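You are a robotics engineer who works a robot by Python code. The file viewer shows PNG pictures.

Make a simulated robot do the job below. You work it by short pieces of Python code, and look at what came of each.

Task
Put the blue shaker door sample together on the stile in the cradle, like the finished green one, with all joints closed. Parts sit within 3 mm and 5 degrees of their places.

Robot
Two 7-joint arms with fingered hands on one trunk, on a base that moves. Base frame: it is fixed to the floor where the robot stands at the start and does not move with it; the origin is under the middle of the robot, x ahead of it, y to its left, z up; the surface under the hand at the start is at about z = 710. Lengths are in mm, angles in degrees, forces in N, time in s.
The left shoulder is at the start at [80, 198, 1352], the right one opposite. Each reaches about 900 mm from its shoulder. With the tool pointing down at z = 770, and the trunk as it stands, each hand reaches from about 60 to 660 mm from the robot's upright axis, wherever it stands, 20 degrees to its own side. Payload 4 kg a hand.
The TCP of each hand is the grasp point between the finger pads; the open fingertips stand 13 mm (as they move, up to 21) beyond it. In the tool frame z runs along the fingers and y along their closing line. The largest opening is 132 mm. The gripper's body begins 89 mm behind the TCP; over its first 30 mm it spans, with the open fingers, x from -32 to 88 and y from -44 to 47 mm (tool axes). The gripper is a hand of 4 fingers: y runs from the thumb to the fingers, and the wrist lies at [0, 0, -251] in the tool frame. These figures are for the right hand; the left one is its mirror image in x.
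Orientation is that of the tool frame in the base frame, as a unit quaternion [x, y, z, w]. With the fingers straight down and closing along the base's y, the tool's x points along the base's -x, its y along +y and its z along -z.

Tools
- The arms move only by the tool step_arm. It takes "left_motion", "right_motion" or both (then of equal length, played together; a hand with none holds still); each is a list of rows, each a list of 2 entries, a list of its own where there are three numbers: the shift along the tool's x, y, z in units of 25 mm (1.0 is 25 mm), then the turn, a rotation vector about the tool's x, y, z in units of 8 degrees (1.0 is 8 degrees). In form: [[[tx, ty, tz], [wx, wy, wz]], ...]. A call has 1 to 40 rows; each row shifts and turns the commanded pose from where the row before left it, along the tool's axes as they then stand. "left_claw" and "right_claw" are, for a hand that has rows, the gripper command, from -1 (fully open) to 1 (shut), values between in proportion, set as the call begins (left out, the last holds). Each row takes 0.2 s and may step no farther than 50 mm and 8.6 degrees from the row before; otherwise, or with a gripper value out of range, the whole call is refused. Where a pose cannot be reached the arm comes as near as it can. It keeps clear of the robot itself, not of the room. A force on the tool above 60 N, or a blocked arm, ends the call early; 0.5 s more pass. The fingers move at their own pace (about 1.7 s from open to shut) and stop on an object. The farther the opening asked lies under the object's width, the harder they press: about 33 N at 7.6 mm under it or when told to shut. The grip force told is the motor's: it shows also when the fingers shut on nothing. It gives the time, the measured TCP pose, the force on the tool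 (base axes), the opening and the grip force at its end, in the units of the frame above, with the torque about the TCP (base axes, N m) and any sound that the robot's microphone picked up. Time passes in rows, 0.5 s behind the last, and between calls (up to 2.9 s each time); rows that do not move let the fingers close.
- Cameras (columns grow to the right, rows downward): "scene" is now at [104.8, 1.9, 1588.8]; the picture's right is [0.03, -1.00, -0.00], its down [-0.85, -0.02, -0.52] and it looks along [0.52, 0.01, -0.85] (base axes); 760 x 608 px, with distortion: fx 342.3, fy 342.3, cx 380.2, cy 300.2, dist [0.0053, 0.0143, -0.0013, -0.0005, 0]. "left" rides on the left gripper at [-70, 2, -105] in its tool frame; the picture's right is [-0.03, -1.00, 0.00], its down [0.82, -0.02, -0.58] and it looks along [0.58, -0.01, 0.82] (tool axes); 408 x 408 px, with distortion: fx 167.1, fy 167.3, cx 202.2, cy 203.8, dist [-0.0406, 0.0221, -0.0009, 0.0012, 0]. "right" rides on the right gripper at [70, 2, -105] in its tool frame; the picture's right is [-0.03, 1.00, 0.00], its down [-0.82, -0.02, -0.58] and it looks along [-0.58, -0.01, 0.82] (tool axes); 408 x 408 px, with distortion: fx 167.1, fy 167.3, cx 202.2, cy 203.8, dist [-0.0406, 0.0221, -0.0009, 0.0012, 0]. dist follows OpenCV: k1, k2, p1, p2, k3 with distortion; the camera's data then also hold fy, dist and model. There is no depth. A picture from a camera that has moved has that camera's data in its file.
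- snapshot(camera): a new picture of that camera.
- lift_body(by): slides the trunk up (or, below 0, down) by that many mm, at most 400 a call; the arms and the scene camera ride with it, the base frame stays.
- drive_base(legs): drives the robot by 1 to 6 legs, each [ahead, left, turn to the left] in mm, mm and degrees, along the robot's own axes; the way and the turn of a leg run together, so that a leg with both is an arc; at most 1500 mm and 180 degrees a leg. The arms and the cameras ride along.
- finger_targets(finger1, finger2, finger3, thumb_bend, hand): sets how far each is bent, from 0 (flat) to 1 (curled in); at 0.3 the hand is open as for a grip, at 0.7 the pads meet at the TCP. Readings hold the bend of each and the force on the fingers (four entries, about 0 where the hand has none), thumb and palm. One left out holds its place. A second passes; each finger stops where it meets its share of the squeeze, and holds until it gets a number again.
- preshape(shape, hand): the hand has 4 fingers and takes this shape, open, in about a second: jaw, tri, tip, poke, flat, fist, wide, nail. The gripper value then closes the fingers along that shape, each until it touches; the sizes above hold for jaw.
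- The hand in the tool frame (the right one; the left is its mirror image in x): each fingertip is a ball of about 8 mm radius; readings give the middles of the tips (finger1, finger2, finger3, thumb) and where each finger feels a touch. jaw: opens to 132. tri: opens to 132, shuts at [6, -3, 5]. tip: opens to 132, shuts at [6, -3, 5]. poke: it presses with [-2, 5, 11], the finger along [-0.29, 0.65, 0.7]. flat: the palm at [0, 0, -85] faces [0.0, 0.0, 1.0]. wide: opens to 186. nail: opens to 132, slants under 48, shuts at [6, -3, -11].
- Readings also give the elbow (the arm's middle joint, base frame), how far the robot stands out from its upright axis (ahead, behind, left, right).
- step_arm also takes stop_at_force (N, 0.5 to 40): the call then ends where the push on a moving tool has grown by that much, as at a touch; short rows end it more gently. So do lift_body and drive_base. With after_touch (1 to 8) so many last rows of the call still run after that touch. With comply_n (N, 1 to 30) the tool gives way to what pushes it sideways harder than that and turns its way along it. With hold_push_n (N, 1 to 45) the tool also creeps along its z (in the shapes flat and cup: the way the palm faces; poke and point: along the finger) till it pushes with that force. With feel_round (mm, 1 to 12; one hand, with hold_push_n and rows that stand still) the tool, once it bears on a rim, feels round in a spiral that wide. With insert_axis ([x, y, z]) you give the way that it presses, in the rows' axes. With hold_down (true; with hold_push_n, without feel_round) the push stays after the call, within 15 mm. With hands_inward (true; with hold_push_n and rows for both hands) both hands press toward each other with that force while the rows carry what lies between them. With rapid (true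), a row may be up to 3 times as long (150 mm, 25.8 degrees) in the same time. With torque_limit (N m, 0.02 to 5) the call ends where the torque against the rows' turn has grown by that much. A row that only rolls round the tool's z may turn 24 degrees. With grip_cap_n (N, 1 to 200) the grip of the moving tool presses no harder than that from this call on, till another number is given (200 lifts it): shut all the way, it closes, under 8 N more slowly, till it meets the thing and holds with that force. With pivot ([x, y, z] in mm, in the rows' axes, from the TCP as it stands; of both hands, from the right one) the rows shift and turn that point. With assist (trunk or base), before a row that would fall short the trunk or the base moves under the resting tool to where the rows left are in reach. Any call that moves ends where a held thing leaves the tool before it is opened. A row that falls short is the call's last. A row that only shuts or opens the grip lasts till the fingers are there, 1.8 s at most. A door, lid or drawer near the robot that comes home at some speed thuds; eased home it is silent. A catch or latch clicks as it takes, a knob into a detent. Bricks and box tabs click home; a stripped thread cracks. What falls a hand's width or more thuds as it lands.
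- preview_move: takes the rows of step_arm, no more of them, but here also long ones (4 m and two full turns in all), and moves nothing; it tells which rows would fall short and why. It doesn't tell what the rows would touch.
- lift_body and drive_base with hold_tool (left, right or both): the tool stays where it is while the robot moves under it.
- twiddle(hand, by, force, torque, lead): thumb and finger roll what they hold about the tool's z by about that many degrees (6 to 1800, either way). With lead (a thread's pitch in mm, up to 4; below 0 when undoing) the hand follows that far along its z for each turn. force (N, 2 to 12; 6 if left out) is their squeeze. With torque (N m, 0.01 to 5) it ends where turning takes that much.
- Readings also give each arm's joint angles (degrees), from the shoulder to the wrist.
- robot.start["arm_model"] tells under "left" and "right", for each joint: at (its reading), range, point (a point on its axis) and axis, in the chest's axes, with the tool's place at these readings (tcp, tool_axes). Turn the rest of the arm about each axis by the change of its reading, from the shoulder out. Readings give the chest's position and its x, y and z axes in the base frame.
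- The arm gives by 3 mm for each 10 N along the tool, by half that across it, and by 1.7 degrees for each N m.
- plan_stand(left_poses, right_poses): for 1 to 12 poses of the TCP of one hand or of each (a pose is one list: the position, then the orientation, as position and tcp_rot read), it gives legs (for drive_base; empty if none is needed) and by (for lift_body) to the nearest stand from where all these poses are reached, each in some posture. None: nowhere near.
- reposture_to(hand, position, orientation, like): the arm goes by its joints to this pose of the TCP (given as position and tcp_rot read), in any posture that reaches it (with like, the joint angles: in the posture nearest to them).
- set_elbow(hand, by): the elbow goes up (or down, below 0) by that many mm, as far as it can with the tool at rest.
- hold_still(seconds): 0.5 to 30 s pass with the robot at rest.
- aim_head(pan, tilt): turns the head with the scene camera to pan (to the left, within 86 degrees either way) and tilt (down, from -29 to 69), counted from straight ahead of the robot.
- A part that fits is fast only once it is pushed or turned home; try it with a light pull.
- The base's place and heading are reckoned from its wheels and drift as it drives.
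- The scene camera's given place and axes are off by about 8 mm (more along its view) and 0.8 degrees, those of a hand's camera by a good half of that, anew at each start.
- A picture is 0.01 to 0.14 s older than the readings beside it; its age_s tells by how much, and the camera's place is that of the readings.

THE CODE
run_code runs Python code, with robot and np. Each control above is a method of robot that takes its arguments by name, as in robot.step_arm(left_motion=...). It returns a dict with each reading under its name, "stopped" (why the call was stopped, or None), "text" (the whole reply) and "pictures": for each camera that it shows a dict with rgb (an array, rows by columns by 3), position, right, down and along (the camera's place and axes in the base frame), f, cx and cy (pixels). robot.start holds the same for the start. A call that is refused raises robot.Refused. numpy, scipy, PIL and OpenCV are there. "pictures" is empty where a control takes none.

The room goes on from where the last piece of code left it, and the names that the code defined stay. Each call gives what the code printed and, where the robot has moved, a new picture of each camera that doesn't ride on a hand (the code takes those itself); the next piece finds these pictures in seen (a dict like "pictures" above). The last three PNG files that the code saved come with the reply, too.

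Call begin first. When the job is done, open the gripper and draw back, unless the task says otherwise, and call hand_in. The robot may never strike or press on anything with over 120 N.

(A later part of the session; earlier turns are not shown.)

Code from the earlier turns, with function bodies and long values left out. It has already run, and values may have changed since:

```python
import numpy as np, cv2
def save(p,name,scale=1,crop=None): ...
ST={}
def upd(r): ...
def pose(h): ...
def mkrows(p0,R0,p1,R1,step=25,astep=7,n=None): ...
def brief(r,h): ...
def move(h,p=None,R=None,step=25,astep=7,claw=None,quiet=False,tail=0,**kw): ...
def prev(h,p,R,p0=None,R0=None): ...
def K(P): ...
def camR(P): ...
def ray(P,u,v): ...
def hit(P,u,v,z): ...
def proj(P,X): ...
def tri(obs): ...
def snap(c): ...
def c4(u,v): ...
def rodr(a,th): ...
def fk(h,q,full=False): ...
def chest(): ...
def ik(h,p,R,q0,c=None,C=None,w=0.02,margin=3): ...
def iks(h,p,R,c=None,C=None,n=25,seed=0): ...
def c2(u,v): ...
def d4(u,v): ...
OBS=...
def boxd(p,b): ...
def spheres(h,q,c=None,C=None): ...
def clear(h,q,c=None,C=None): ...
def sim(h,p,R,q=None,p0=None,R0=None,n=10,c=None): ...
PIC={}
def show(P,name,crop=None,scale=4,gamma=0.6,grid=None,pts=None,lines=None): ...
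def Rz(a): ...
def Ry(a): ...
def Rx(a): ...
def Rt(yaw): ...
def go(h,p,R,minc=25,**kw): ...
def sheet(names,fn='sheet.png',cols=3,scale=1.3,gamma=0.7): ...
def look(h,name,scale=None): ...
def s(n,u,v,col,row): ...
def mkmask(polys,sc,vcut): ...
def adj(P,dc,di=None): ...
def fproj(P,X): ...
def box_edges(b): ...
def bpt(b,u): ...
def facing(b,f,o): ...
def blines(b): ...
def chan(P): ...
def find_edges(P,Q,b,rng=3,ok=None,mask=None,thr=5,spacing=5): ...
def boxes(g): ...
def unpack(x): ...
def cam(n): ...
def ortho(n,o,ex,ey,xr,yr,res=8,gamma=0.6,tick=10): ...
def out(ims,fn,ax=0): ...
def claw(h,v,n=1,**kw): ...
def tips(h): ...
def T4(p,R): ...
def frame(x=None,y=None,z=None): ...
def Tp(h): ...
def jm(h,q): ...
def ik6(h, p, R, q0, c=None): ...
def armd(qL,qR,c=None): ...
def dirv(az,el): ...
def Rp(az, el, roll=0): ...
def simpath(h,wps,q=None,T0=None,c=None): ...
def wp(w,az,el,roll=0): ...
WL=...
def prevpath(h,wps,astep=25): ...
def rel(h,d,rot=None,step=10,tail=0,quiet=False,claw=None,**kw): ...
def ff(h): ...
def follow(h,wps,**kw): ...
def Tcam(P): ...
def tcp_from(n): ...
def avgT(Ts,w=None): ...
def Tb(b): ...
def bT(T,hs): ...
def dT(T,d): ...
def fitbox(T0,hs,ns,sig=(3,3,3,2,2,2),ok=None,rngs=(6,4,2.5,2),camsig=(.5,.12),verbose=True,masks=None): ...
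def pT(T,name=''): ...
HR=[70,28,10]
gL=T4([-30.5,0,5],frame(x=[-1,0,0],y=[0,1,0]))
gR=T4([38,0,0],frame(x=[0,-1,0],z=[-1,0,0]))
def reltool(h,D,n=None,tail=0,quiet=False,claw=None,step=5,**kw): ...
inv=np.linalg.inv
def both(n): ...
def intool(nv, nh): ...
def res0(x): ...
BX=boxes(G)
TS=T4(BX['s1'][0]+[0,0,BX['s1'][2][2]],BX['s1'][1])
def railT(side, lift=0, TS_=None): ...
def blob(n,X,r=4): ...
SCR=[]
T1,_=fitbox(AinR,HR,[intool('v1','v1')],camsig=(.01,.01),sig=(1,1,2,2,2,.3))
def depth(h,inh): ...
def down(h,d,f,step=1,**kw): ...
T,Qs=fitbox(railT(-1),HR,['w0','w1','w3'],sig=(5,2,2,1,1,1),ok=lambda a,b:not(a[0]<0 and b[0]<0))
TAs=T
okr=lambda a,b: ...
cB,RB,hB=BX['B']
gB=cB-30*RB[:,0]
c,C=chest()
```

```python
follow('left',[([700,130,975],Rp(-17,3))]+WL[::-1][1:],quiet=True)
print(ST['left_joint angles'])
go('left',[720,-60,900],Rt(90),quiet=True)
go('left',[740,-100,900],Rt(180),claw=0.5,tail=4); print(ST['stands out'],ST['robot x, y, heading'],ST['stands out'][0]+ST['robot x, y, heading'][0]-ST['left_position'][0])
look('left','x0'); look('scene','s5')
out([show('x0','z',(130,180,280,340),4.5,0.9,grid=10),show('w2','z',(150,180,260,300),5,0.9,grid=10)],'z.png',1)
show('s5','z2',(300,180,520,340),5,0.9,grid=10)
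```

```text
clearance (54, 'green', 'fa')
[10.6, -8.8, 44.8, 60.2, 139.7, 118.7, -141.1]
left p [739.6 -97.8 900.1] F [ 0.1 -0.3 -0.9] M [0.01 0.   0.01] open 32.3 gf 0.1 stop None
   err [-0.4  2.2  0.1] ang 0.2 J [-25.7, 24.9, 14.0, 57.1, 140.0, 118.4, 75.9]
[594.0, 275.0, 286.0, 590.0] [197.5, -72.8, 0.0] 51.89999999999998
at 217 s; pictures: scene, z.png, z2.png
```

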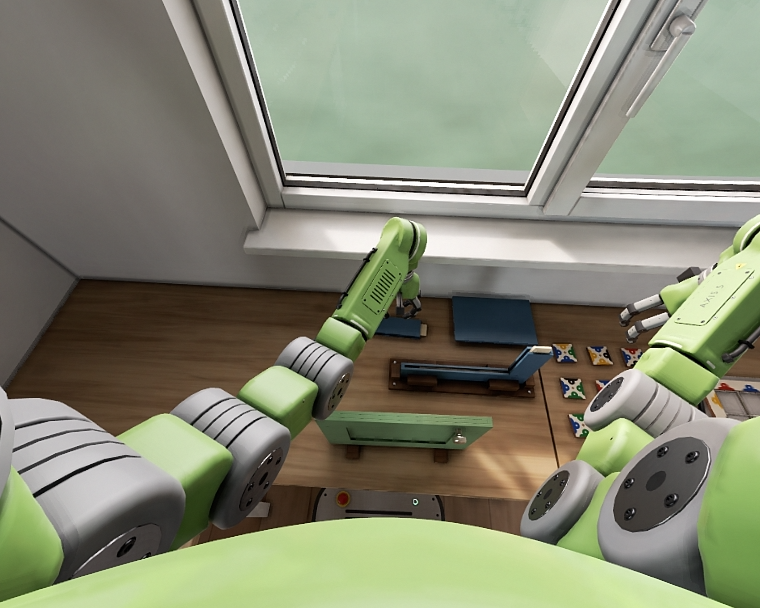

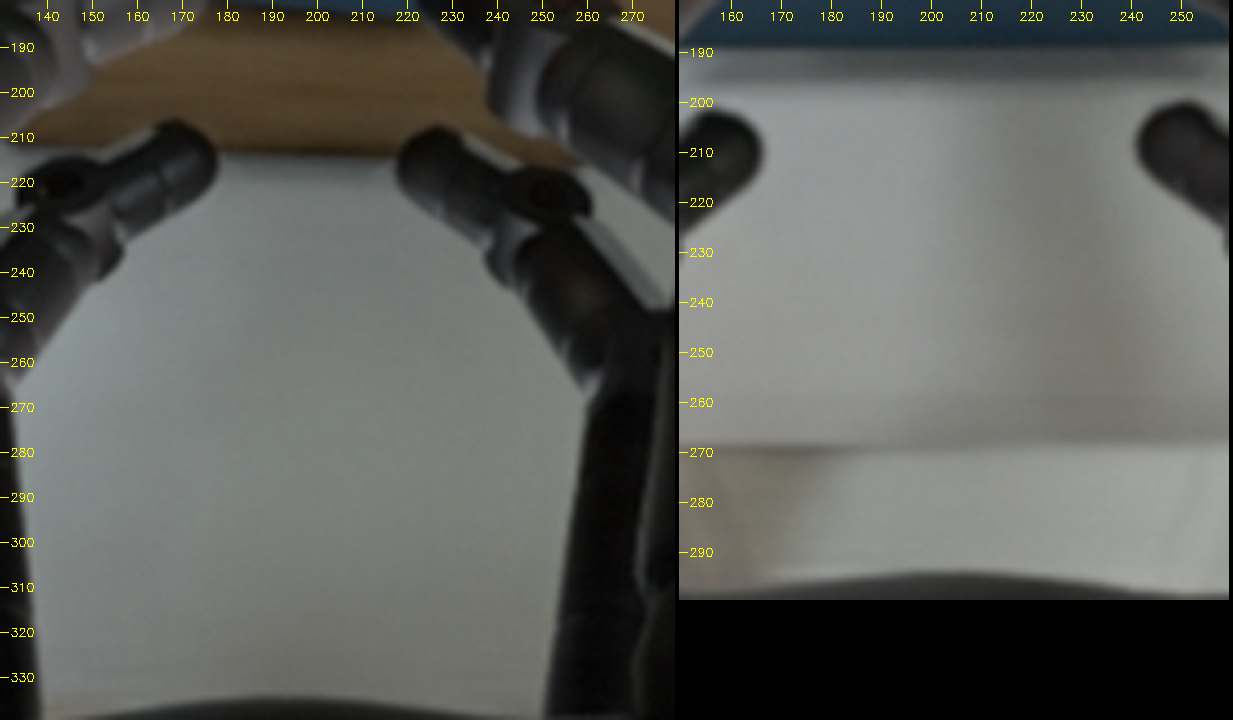

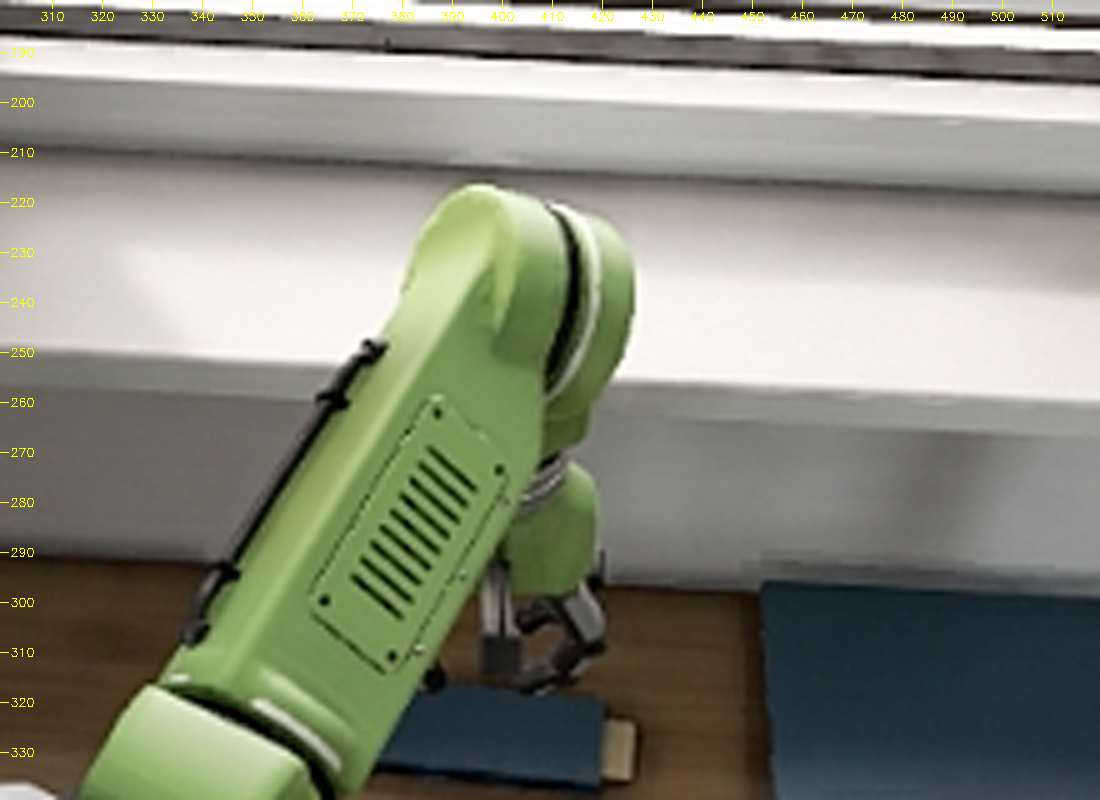

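```python
def edge2d(obs):
    A=np.zeros((2,2));b=np.zeros(2); R_=TS[:3,:3]; ex=-R_[:,1]
    for Q,u,v in obs:
        o,d=ray(Q,u,v); o2=np.array([(o-TS[:3,3])@ex,o[2]]); d2=np.array([d@ex,d[2]]); d2/=np.linalg.norm(d2); M=np.eye(2)-np.outer(d2,d2); A+=M;b+=M@o2
    X=np.linalg.solve(A,b); return X[0]+TS[0,3],X[1]
print('sill bottom (x at y=-289)',edge2d([(cam('w2'),200,269),(cam('w1'),205,276),(PIC['s5'],450,263.5),(cam('p6'),300,141.5)]))
print('sill top',edge2d([(PIC['s5'],450,257.5),(cam('p6'),300,127.5)]))
print('table back',edge2d([(cam('x0'),200,214),(cam('b1'),250,246.5),(PIC['s5'],435,297.5),(cam('c3'),200,248)]))
```

```text
sill bottom (x at y=-289) (np.float64(852.5226922964949), np.float64(944.2049049097203))
sill top (np.float64(847.1741992004366), np.float64(969.5058481292609))
table back (np.float64(879.7616724907646), np.float64(727.554831787523))
at 217 s; pictures: none, as the robot has not moved
```

```python
OBS['sill']=([850,-2000,942],[1100,295,975]); OBS['wall']=([893,-2000,0],[1100,2000,978])
go('left',[gB[0]-5,gB[1],925],Rt(85.4),claw=-0.15,minc=10)
c,C=chest(); print(clear('left',ST['left_joint angles'],c-[0,0,140],C),clear('right',ST['right_joint angles'],c-[0,0,140],C))
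```

```text
left p [ 774.9 -142.1  924.6] F [ 0.9 -0.7 -0.5] M [ 0.01  0.   -0.03] open 76.0 gf 0.1 stop None
   err [ 0.22 -2.62 -0.4 ] ang 0.0 J [-28.0, 36.8, 14.9, 39.6, 144.0, 111.1, -12.7]
   clearance (59, 'sill', 'wr')
{'green': (43, 'ua2'), 'sill': (28, 'wr'), 'wall': (71, 'wr'), 'window': (156, 'fa'), 'table': (151, 'wr'), 'railA': (243, 'wr'), 'stile1': (127, 'wr')} {'green': (83, 'ua2'), 'sill': (189, 'wr'), 'wall': (231, 'wr'), 'window': (310, 'fa'), 'table': (276, 'wr'), 'railA': (110, 'wr'), 'stile1': (229, 'wr')}
at 220 s; pictures: scene
```

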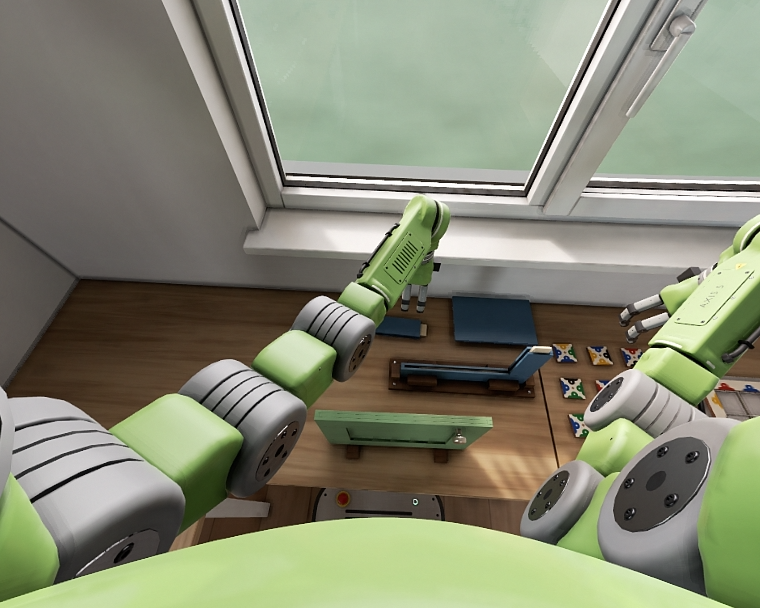

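```python
print(ST['stands out'][0]+ST['robot x, y, heading'][0],ST['left_finger forces'])
_sp=spheres
def spheres(h,q,c=None,C=None):
    out_=_sp(h,q,c,C)
    if c is None: c,C=chest()
    if C is None: C=np.eye(3)
    P,RR=fk(h,q); o=ST[h+'_opening']/2; kn=max(56,48+0.3*o)
    for sx in(-18,18):
        for sy in(-1,1): out_.append(('kn',c+C@(P+RR@[sx,sy*kn,-42]),14))
    return out_
rel('left',[-12,0,0])
r=upd(robot.lift_body(by=-138,stop_at_force=10)); print(r['stopped'],r['chest position']); brief(r,'left'); print(clear('left',ST['left_joint angles']))
go('left',[gB[0],gB[1],765],Rt(85.4),minc=10,step=10,tail=2)
look('left','x1'); show(cam('x1'),'z',None,2,lines=blines(BX['B']))
print(ST['stands out'][0]+ST['robot x, y, heading'][0])
```

```text
850.5 [0.0, 0.1, 0.1, 0.0, 0.0, 0.0]
left p [ 762.4 -140.7  926.9] F [ 0.7  0.5 -0.7] M [-0.02  0.01 -0.01] open 76.0 gf 0.0 stop None
None [200.6, -75.1, 1283.5]
left p [ 764.2 -140.2  786.5] F [ 0.2 -0.6  0.5] M [ 0.01 -0.01 -0.02] open 76.0 gf 0.0 stop None
{'green': (34, 'ua2'), 'sill': (39, 'wr'), 'wall': (55, 'kn'), 'window': (147, 'kn'), 'table': (105, 'kn'), 'railA': (238, 'wr'), 'stile1': (53, 'kn')}
left p [ 778.7 -140.3  766. ] F [ 0.   0.4 -0.4] M [-0.01  0.01  0.01] open 76.0 gf 0.1 stop None
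   err [-0.98 -0.82  1.  ] ang 0.4 J [-27.8, 42.3, 6.4, 37.2, 147.5, 103.7, -9.6]
   clearance (23, 'sill', 'wr')
854.5
at 232 s; pictures: scene, z.png
```

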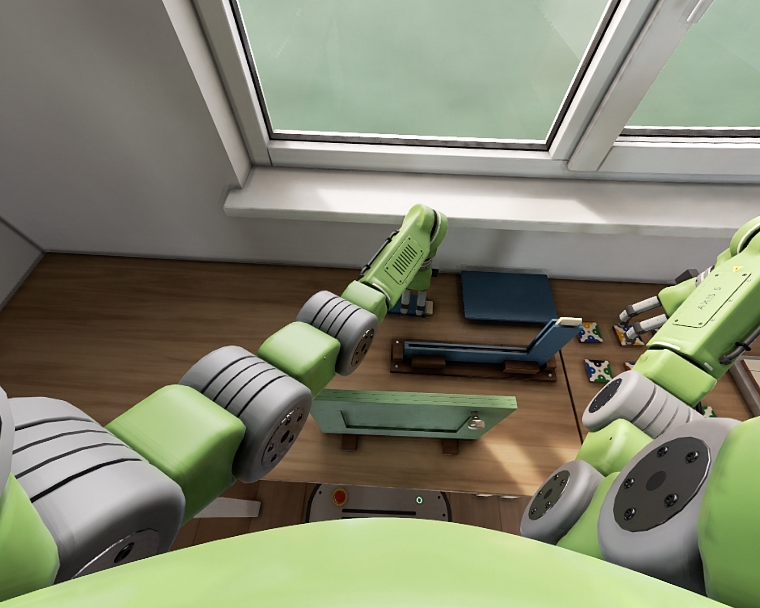

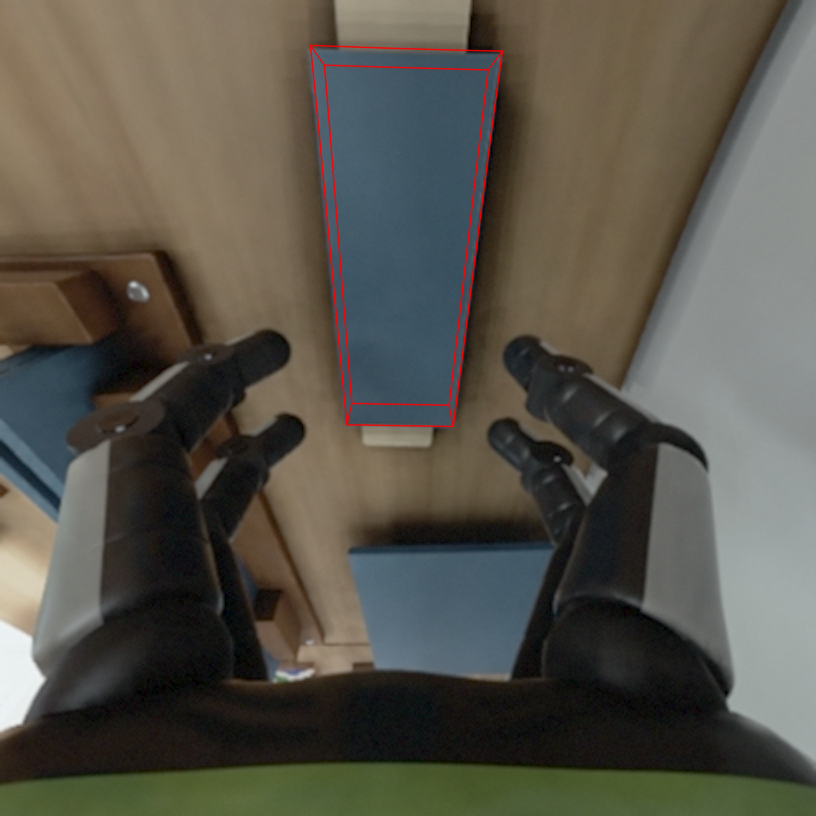

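```python
rel('left',[0.5,0,-34],step=8,stop_at_force=6)
r=rel('left',[0,0,-12],step=1,stop_at_force=3); print(clear('left',ST['left_joint angles']))
assert 721<ST['left_position'][2]<728
rel('left',[0,0,1.0],step=1)
claw('left',0.0,2)
r=claw('left',1,3); brief(r,'left'); ff('left')
look('left','x2')
rel('left',[0,0,20],step=5,quiet=True)
rel('left',[-25,0,25],step=8,tail=2); ff('left')
look('left','x3')
out([show(cam('x2'),'z',None,1.8,lines=blines(BX['B'])),show('x3','z',None,1.8,0.45)],'z.png',1)
show('x2','z2',(150,255,270,340),8,0.4)
```

```text
left p [ 778.  -140.   732.2] F [ 0.4 -0.8  0.3] M [ 0.   -0.02 -0.01] open 76.0 gf 0.0 stop None
left p [ 779.  -140.   724.2] F [-0.6  1.3  2.1] M [-0.01 -0.04 -0.02] open 76.1 gf 0.1 stop stopped in row 10 (left hand): the force on the tool changed by as much as was asked; the commanded pose now lies on the row's line, as far along as the tool got
{'green': (73, 'fa0'), 'sill': (17, 'fa'), 'wall': (41, 'kn'), 'window': (133, 'kn'), 'table': (44, 'kn'), 'railA': (240, 'fa'), 'stile1': (46, 'kn')}
left p [ 778.  -140.1  725. ] F [ 0.   0.9 -0.3] M [0.   0.01 0.  ] open 76.5 gf 0.0 stop None
left p [ 777.9 -138.2  724.7] F [ 0.9  0.  -0.1] M [ 0.   -0.01 -0.03] open 49.7 gf 33.1 stop None
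   fingers [33.9, 34.3, 28.1, 0.1, 30.9, 0.0] tips [-17.7  32.9   5.3  18.   32.5   5.8  18.  -31.5   3.7 -18.8 -32.6   4.5]
left p [ 752.1 -140.8  771.5] F [ 0.1  0.1 -0.8] M [-0.06  0.    0.02] open 49.7 gf 33.3 stop None
   fingers [35.3, 36.3, 27.9, 0.0, 30.9, 0.1] tips [-17.7  32.9   5.3  18.   32.5   5.8  18.  -31.5   3.7 -18.8 -32.6   4.5]
at 243 s; pictures: scene, z.png, z2.png
```

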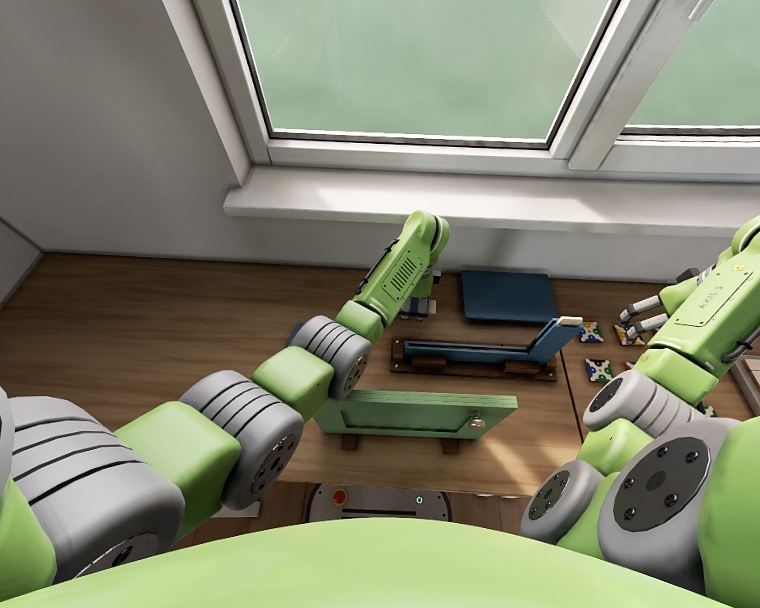

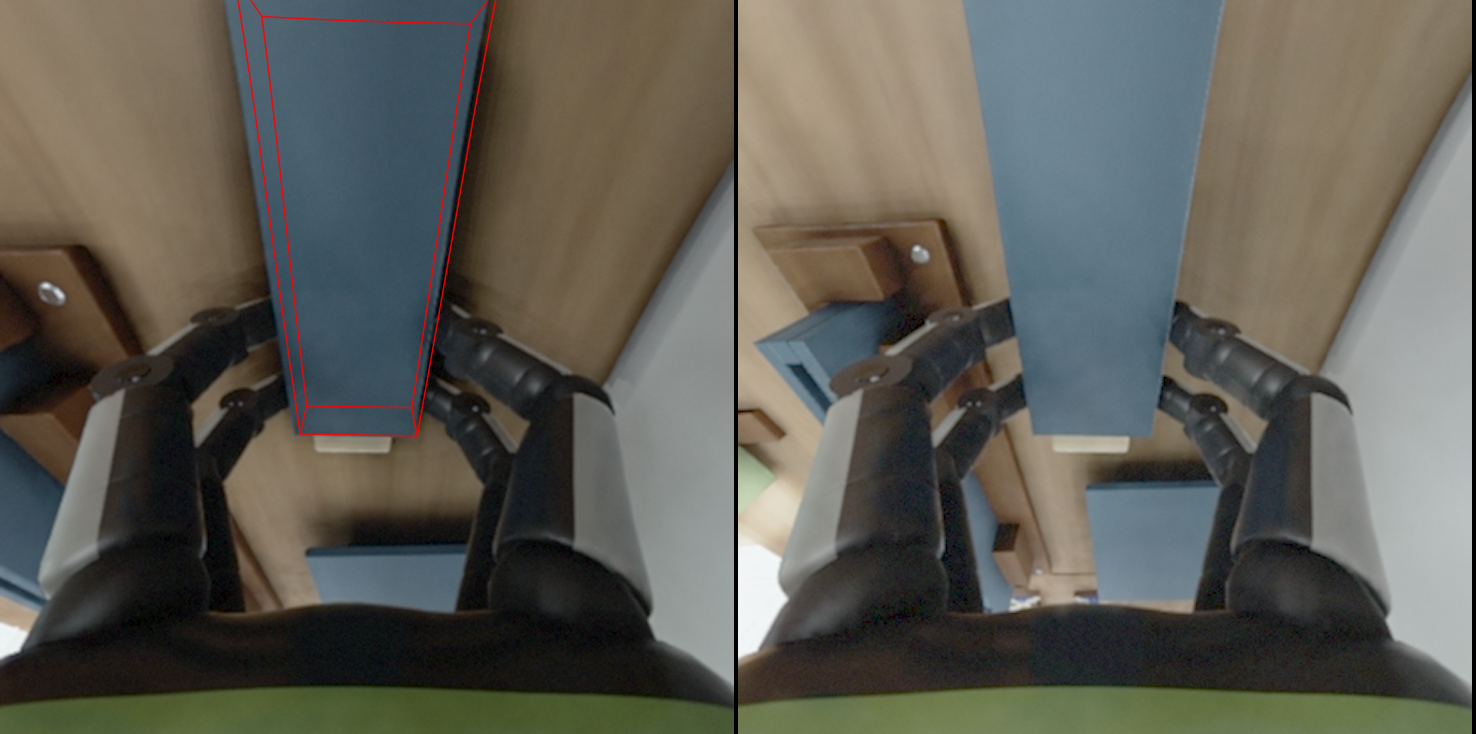

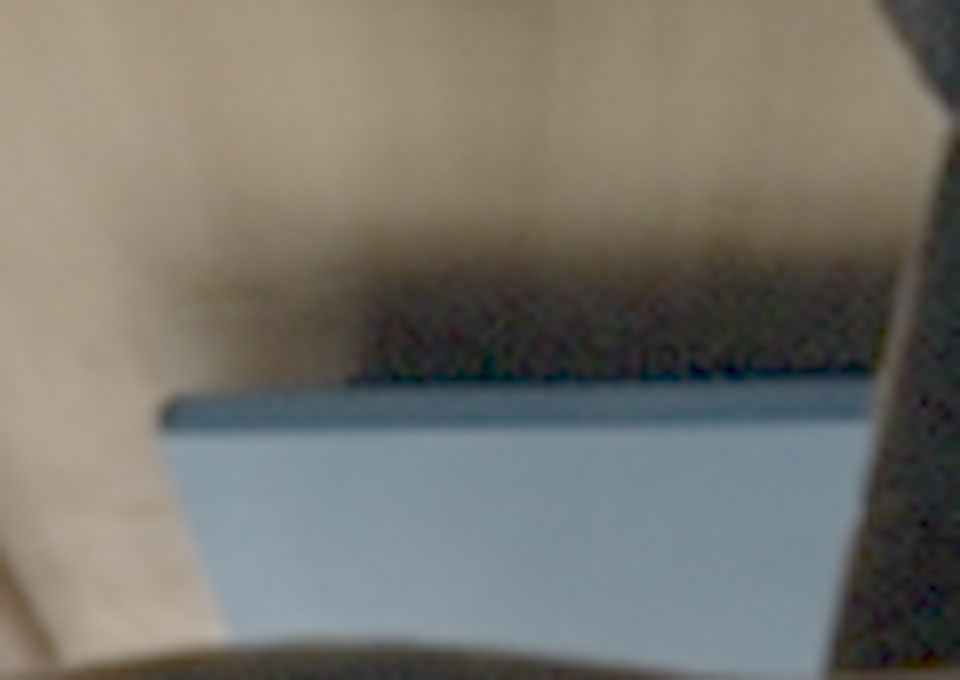

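```python
r=upd(robot.lift_body(by=138)); print(r['stopped'],r['chest position']); brief(r,'left')
go('left',[690,20,900],Rt(60),quiet=True)
go('left',[680,120,880],Rt(0))
follow('left',WL,step=25,astep=6,quiet=True)
go('right',[650,-450,1060],Rt(20),quiet=True)
go('right',[680,-200,1050],Rt(40),claw=0.0,quiet=True)
go('right',[690,30,1055],Rt(70),tail=2)
both('y0')
TB=tcp_from('y0l')@gL
TB,Qs=fitbox(TB,HR,['y0l','y0r']); pT(TB); pT(inv(tcp_from('y0l'))@TB,'in left')
out([show(Q,'z',None,2,lines=blines(bT(TB,HR))) for Q in Qs],'z.png',1)
```

```text
None [199.9, -74.2, 1418.6]
left p [ 751.5 -141.3  908.6] F [ 0.2  0.2 -1.1] M [-0.03 -0.03  0.01] open 49.7 gf 33.4 stop None
left p [681.5 118.5 881.9] F [ 0.8 -0.3 -1.9] M [0.   0.03 0.  ] open 49.7 gf 33.3 stop None
   err [ 1.5 -1.5  1.9] ang 0.0 J [-0.7, -8.3, 39.9, 66.2, 138.5, 120.9, -130.7]
   clearance (59, 'green', 'fa')
   clearance (53, 'green', 'fa')
   clearance (50, 'green', 'fa')
right p [ 687.6   27.4 1053.3] F [ 0.3  0.2 -0.6] M [-0.02 -0.04  0.  ] open 65.4 gf 0.1 stop None
   err [-2.4 -2.6 -1.7] ang 0.4 J [-35.9, 12.5, 57.1, 40.8, 124.6, 142.1, 0.3]
fit d [ 1.48  0.68  0.13  0.74 -0.13  0.13] sd [0.67 0.52 0.45 0.42 0.19 0.17] [(87, 0.19), (117, 0.26)]
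 [711.79  98.15 992.01] X [-0.004, -0.002, 1.0] Y [0.327, 0.945, 0.003] Z [-0.945, 0.327, -0.004]
in left [-31.98   0.68   4.87] X [-1.0, 0.002, -0.002] Y [0.002, 1.0, -0.013] Z [0.002, -0.013, -1.0]
at 271 s; pictures: scene, z.png
```

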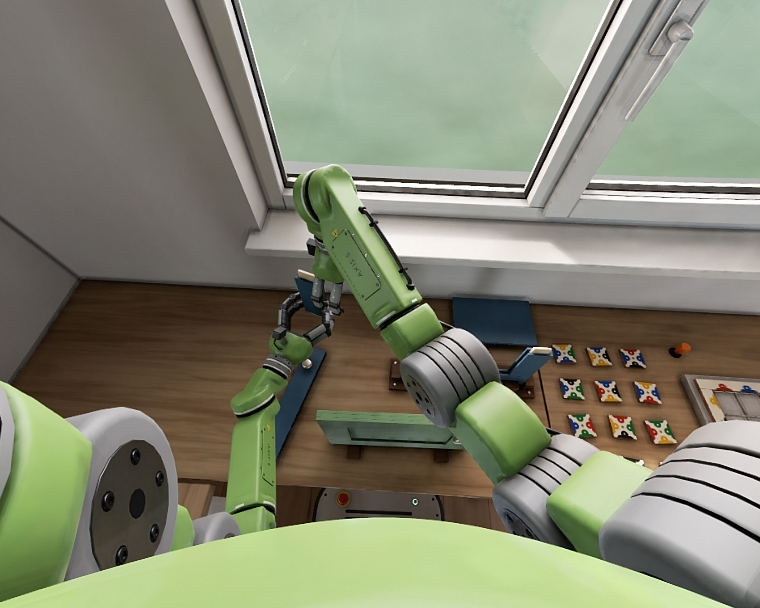

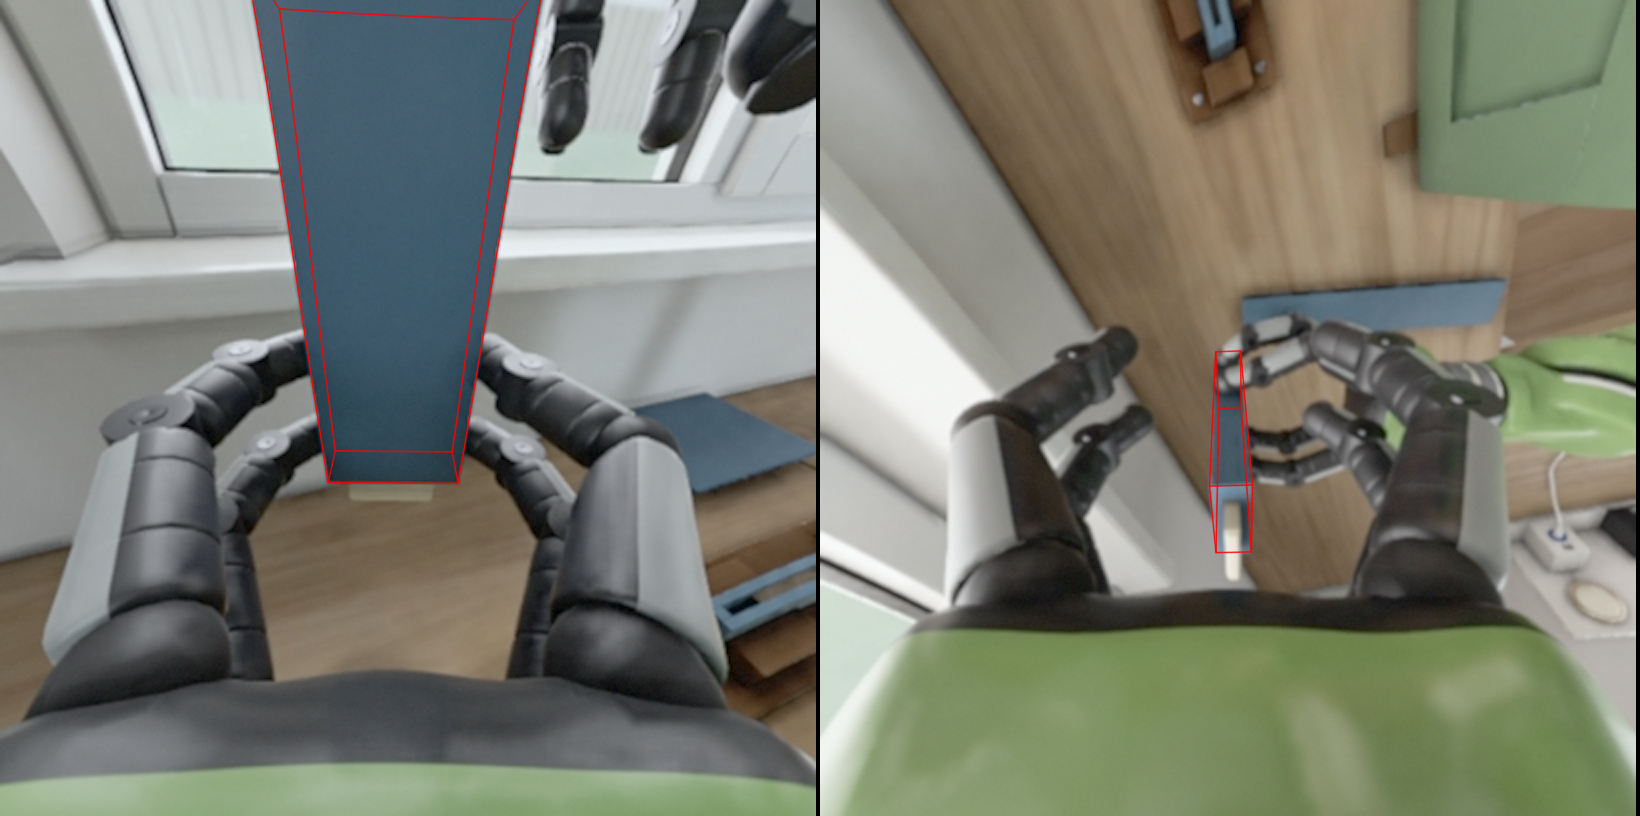

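```python
TR=TB@gR
pre=TR@T4([0,0,-25],np.eye(3))
go('right',pre[:3,3],pre[:3,:3],step=10,stop_at_force=6)
go('right',TR[:3,3],TR[:3,:3],step=8,tail=2,stop_at_force=6)
for i in range(2):
    both('y1')
    TB,Qs=fitbox(TB,HR,['y1l','y1r']); E_=inv(TB)@tcp_from('y1r'); pT(E_,'R in rail')
    D=inv(tcp_from('y1r'))@TB@gR
    if np.linalg.norm(D[:2,3])<1.2: break
    reltool('right',D,tail=3)
out([show(Q,'z',None,2,lines=blines(bT(TB,HR))) for Q in Qs],'z.png',1)
```

```text
right p [ 712.    96.3 1053.9] F [ 0.2 -0.4  0. ] M [-0.02  0.   -0.02] open 65.4 gf 0.1 stop None
   err [ 0.48 -1.75 -1.11] ang 0.4 J [-40.1, 33.5, 38.0, 33.5, 131.1, 132.8, 10.5]
right p [ 713.    98.2 1029.5] F [0.4 0.1 0.2] M [ 0.02 -0.01 -0.02] open 65.4 gf 0.1 stop None
   err [ 1.37  0.11 -0.51] ang 0.3 J [-40.3, 33.5, 34.2, 34.9, 133.9, 128.2, 13.2]
fit d [-1.16  0.79 -0.15  0.07 -0.25  0.58] sd [0.56 0.44 0.46 0.32 0.17 0.3 ] [(61, 0.21), (108, 0.19)]
R in rail [39.17 -1.71 -1.27] X [-0.008, -1.0, -0.004] Y [0.001, -0.004, 1.0] Z [-1.0, 0.008, 0.001]
right p [ 713.3   99.1 1028.1] F [-0.4  0.9  0. ] M [-0.02  0.01  0.02] open 65.4 gf 0.0 stop None
fit d [-0.77  0.33 -0.07 -0.13  0.03  0.33] sd [0.71 0.44 0.48 0.32 0.19 0.34] [(58, 0.34), (105, 0.23)]
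R in rail [37.87  0.34 -0.11] X [-0.003, -1.0, 0.002] Y [0.0, 0.002, 1.0] Z [-1.0, 0.003, 0.0]
at 278 s; pictures: scene, z.png
```

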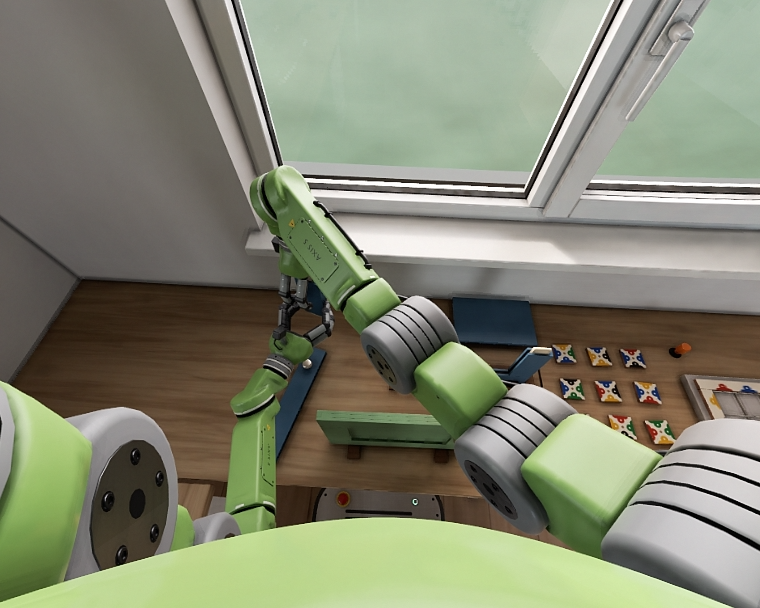

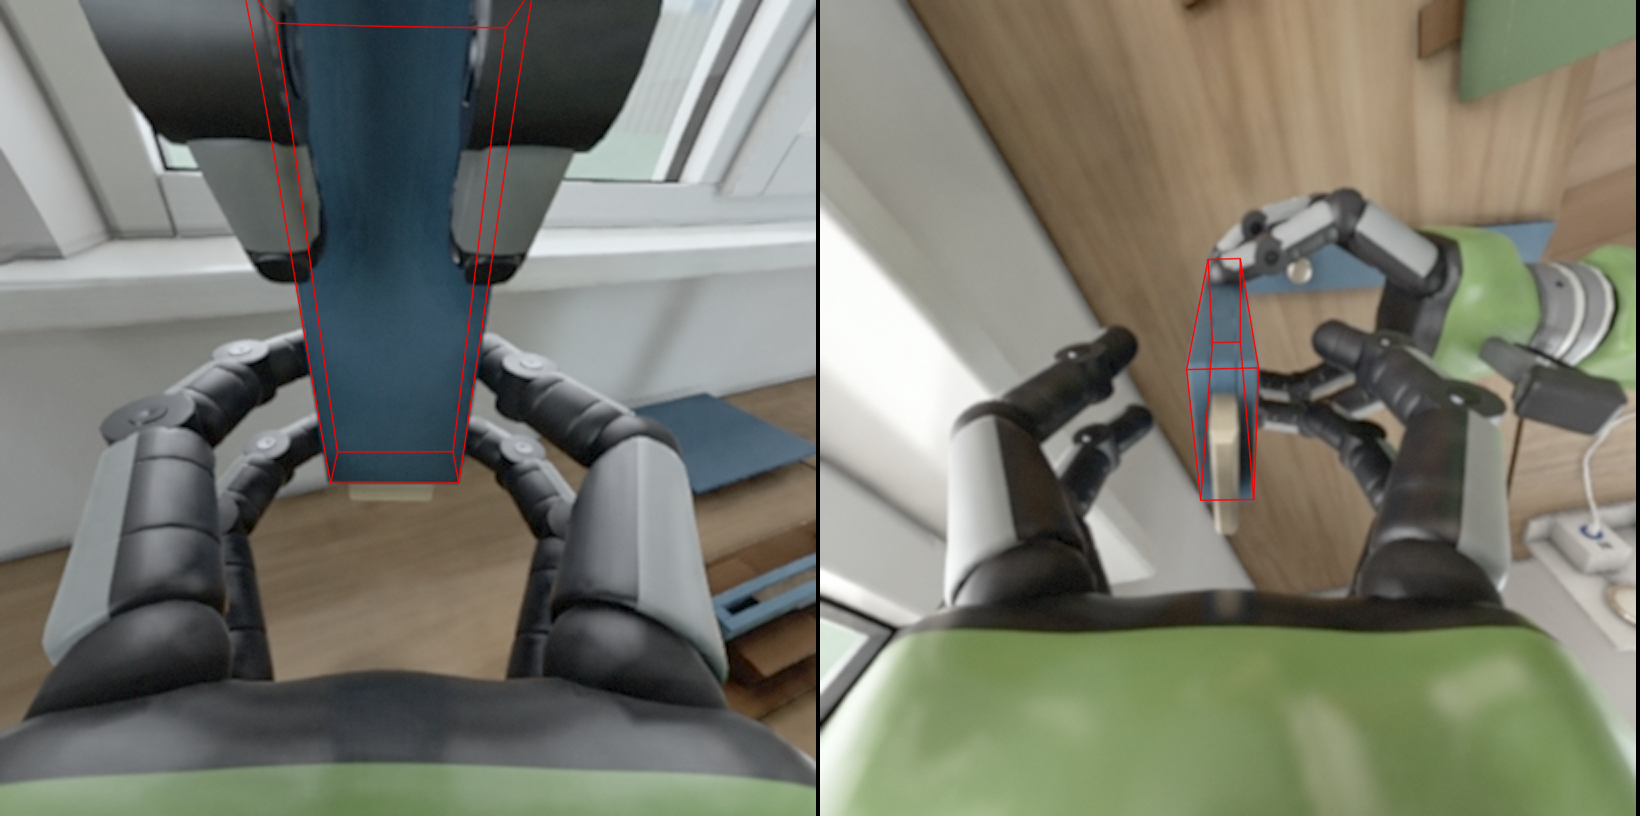

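```python
claw('right',0.5,2)
r=claw('right',1,3); brief(r,'right'); brief(r,'left'); ff('right')
assert 12<ST['right_opening']<22 and ST['right_grasp_force']>25
r=claw('left',-0.3,2); brief(r,'left')
reltool('left',T4([0,0,-45],np.eye(3)),step=10,tail=2)
both('z0')
go('right',[714,100,1060],Rt(160),tail=2); both('z1')
go('right',[714,100,1060],Rt(70),tail=2); both('z2')
V=[intool('z2r','z2r'),intool('z0l','z0r'),intool('z1l','z1r'),intool('z2l','z2r')]
BinR,Qs=fitbox(inv(gR),HR,V,camsig=(.7,.12)); pT(BinR,'rail in right tool')
out([show(Q,'z',(130,0,290,260),3.4,lines=blines(bT(BinR,HR)) if i!=2 else None) for i,Q in enumerate(Qs)][:3],'z.png',1)
```

```text
right p [ 713.3   99.1 1027.6] F [ 0.7 -0.2 -0.8] M [-0.01  0.05  0.02] open 14.8 gf 33.3 stop None
left p [708.  100.4 960.4] F [ 0.6 -0.4  1. ] M [ 0.   -0.11 -0.02] open 49.3 gf 32.8 stop None
   fingers [30.2, 30.2, 29.4, 0.0, 31.2, 0.0] tips [ 17.7  13.7   5.3 -17.3  13.6   4.9 -17.5 -13.9   5.4  18.1 -14.4   4.2]
left p [708.5  96.9 960.2] F [-0.7  0.   0. ] M [ 0.   -0.01 -0.01] open 84.5 gf 0.0 stop None
left p [666.3 113.2 959.7] F [-0.3 -0.7  0.2] M [ 0.03 -0.01 -0.01] open 84.5 gf 0.0 stop None
right p [ 713.   102.2 1061.4] F [ 0.7  0.1 -1.2] M [-0.03  0.02  0.02] open 15.1 gf 33.0 stop None
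   err [-1.   2.2  1.4] ang 0.5 J [-40.4, 33.4, 48.1, 18.8, 136.7, 124.4, -73.4]
right p [ 715.7   99.2 1059.9] F [ 0.2  0.7 -0.8] M [ 0.01  0.04 -0.02] open 15.1 gf 33.1 stop None
   err [ 1.7 -0.8 -0.1] ang 0.4 J [-40.1, 35.3, 35.6, 34.9, 130.4, 133.9, 10.8]
fit d [ 0.7  -1.77  0.73 -0.03 -0.29 -0.72] sd [0.49 0.44 0.39 0.33 0.13 0.17] [(108, 0.19), (79, 0.13), (71, 0.67), (73, 0.17)]
rail in right tool [ 1.77  0.73 37.3 ] X [0.013, 0.005, -1.0] Y [-1.0, -0.0, -0.013] Z [-0.001, 1.0, 0.005]
at 291 s; pictures: scene, z.png
```

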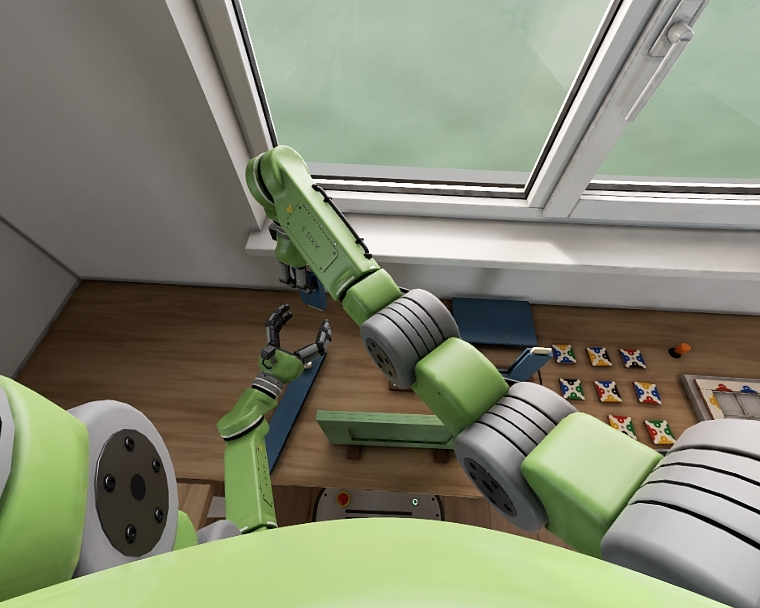

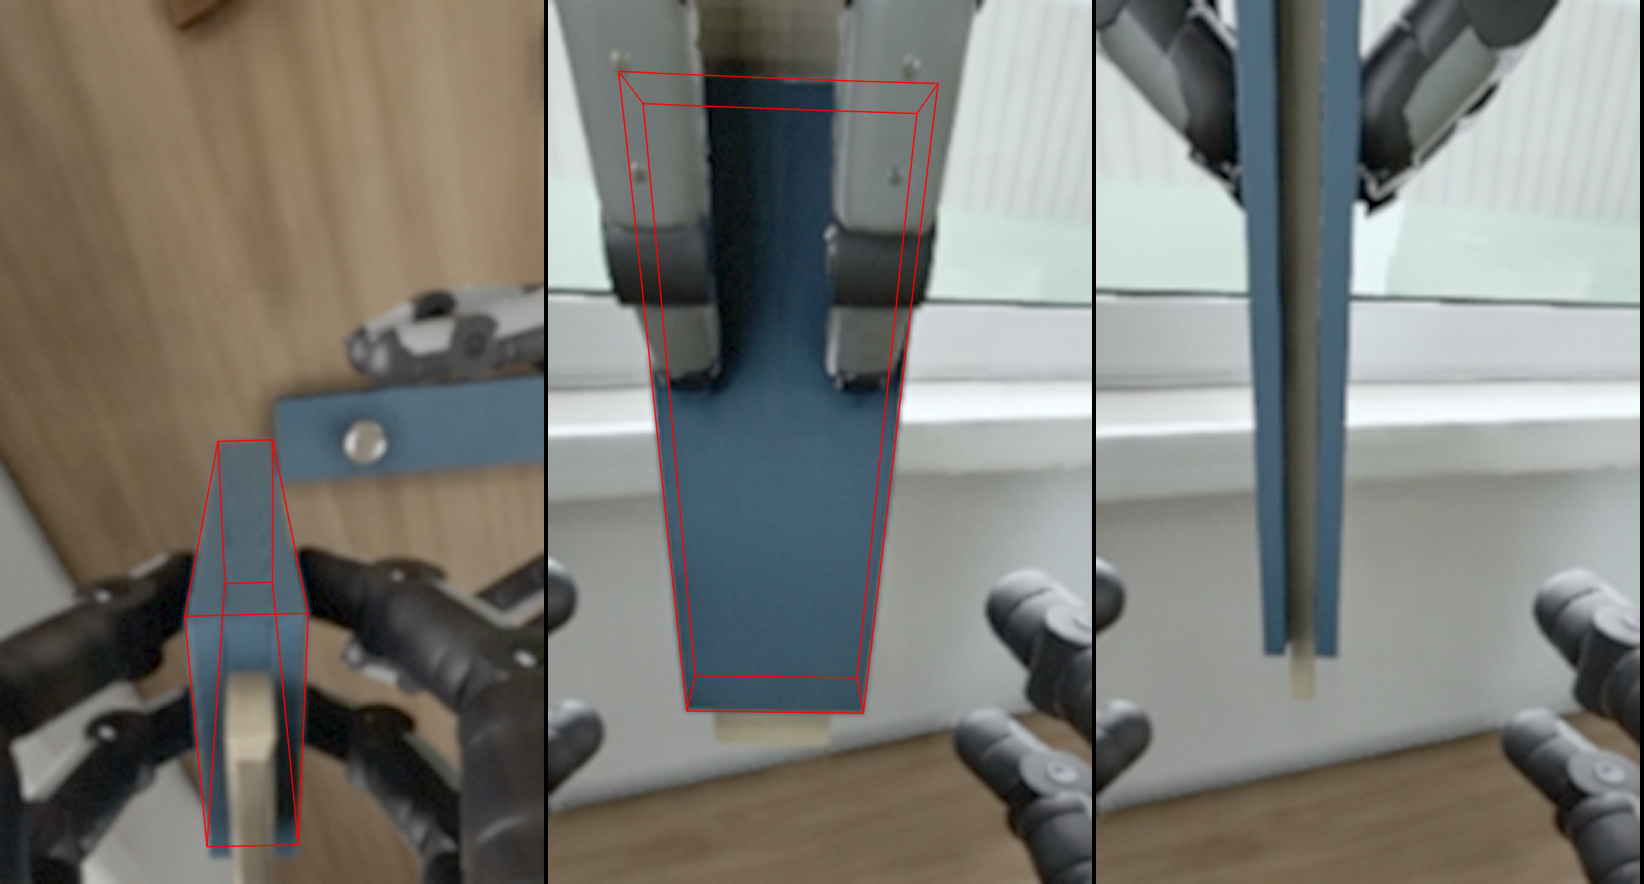

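```python
go('right',[680,-100,1040],Rt(40),quiet=True)
T=railT(1,90)@inv(BinR); pT(T)
go('right',[650,-140,1000],Rt(-30),quiet=True)
go('right',T[:3,3],T[:3,:3],quiet=True)
T=railT(1,32)@inv(BinR)
go('right',T[:3,3],T[:3,:3],step=10,tail=3,stop_at_force=4)
look('right','v5')
T2,_=fitbox(BinR,HR,[intool('v5','v5')],camsig=(.01,.01),sig=(1,1,2,2,2,.3)); pT(T2,'in hand'); pT(T1,'A was')
TIP=T4([-90,0,0],np.eye(3))
pT(inv(TS)@tcp_from('v5')@T2@TIP,'tenon tip in stile (cam pose)')
pT(inv(TS)@Tp('right')@T2@TIP,'tenon tip in stile (reading)')
BX['s1']=(TS[:3,3]-[0,0,28],TS[:3,:3],np.array([170,10,28.]))
cr=(160,95,250,280)
out([show(cam('v5'),'z',cr,5,lines=blines(BX['s1'])+blines(bT(tcp_from('v5')@T2,HR)),pts=SCR),show('v5','z',cr,5),show('v0','z',cr,5)],'z.png',1)
```

```text
[ 632.58 -149.16  975.77] X [0.021, 1.0, 0.013] Y [1.0, -0.021, 0.005] Z [0.005, 0.012, -1.0]
right p [ 631.9 -149.4  918.5] F [-0.8 -1.1 -0.8] M [-0.02 -0.03  0.03] open 15.1 gf 33.3 stop None
   err [-0.68 -0.24  0.73] ang 0.4 J [-18.2, -7.1, 26.7, 88.5, 128.8, 137.2, 147.5]
fit d [-0.26  0.73 -1.13 -0.06 -0.28  0.16] sd [0.64 0.33 0.15 0.27 0.11 0.26] [(125, 0.12)]
in hand [ 1.04 -0.4  37.55] X [0.01, 0.01, -1.0] Y [-1.0, -0.002, -0.01] Z [-0.002, 1.0, 0.01]
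A was [ 1.88  0.12 37.49] X [0.012, -0.007, -1.0] Y [-1.0, -0.0, -0.012] Z [0.0, 1.0, -0.007]
tenon tip in stile (cam pose) [139.79   2.36  12.18] X [-0.006, -0.005, 1.0] Y [-1.0, -0.003, -0.006] Z [0.003, -1.0, -0.005]
tenon tip in stile (reading) [141.64   2.36  12.48] X [-0.006, -0.006, 1.0] Y [-1.0, -0.004, -0.006] Z [0.004, -1.0, -0.006]
at 302 s; pictures: scene, z.png
```

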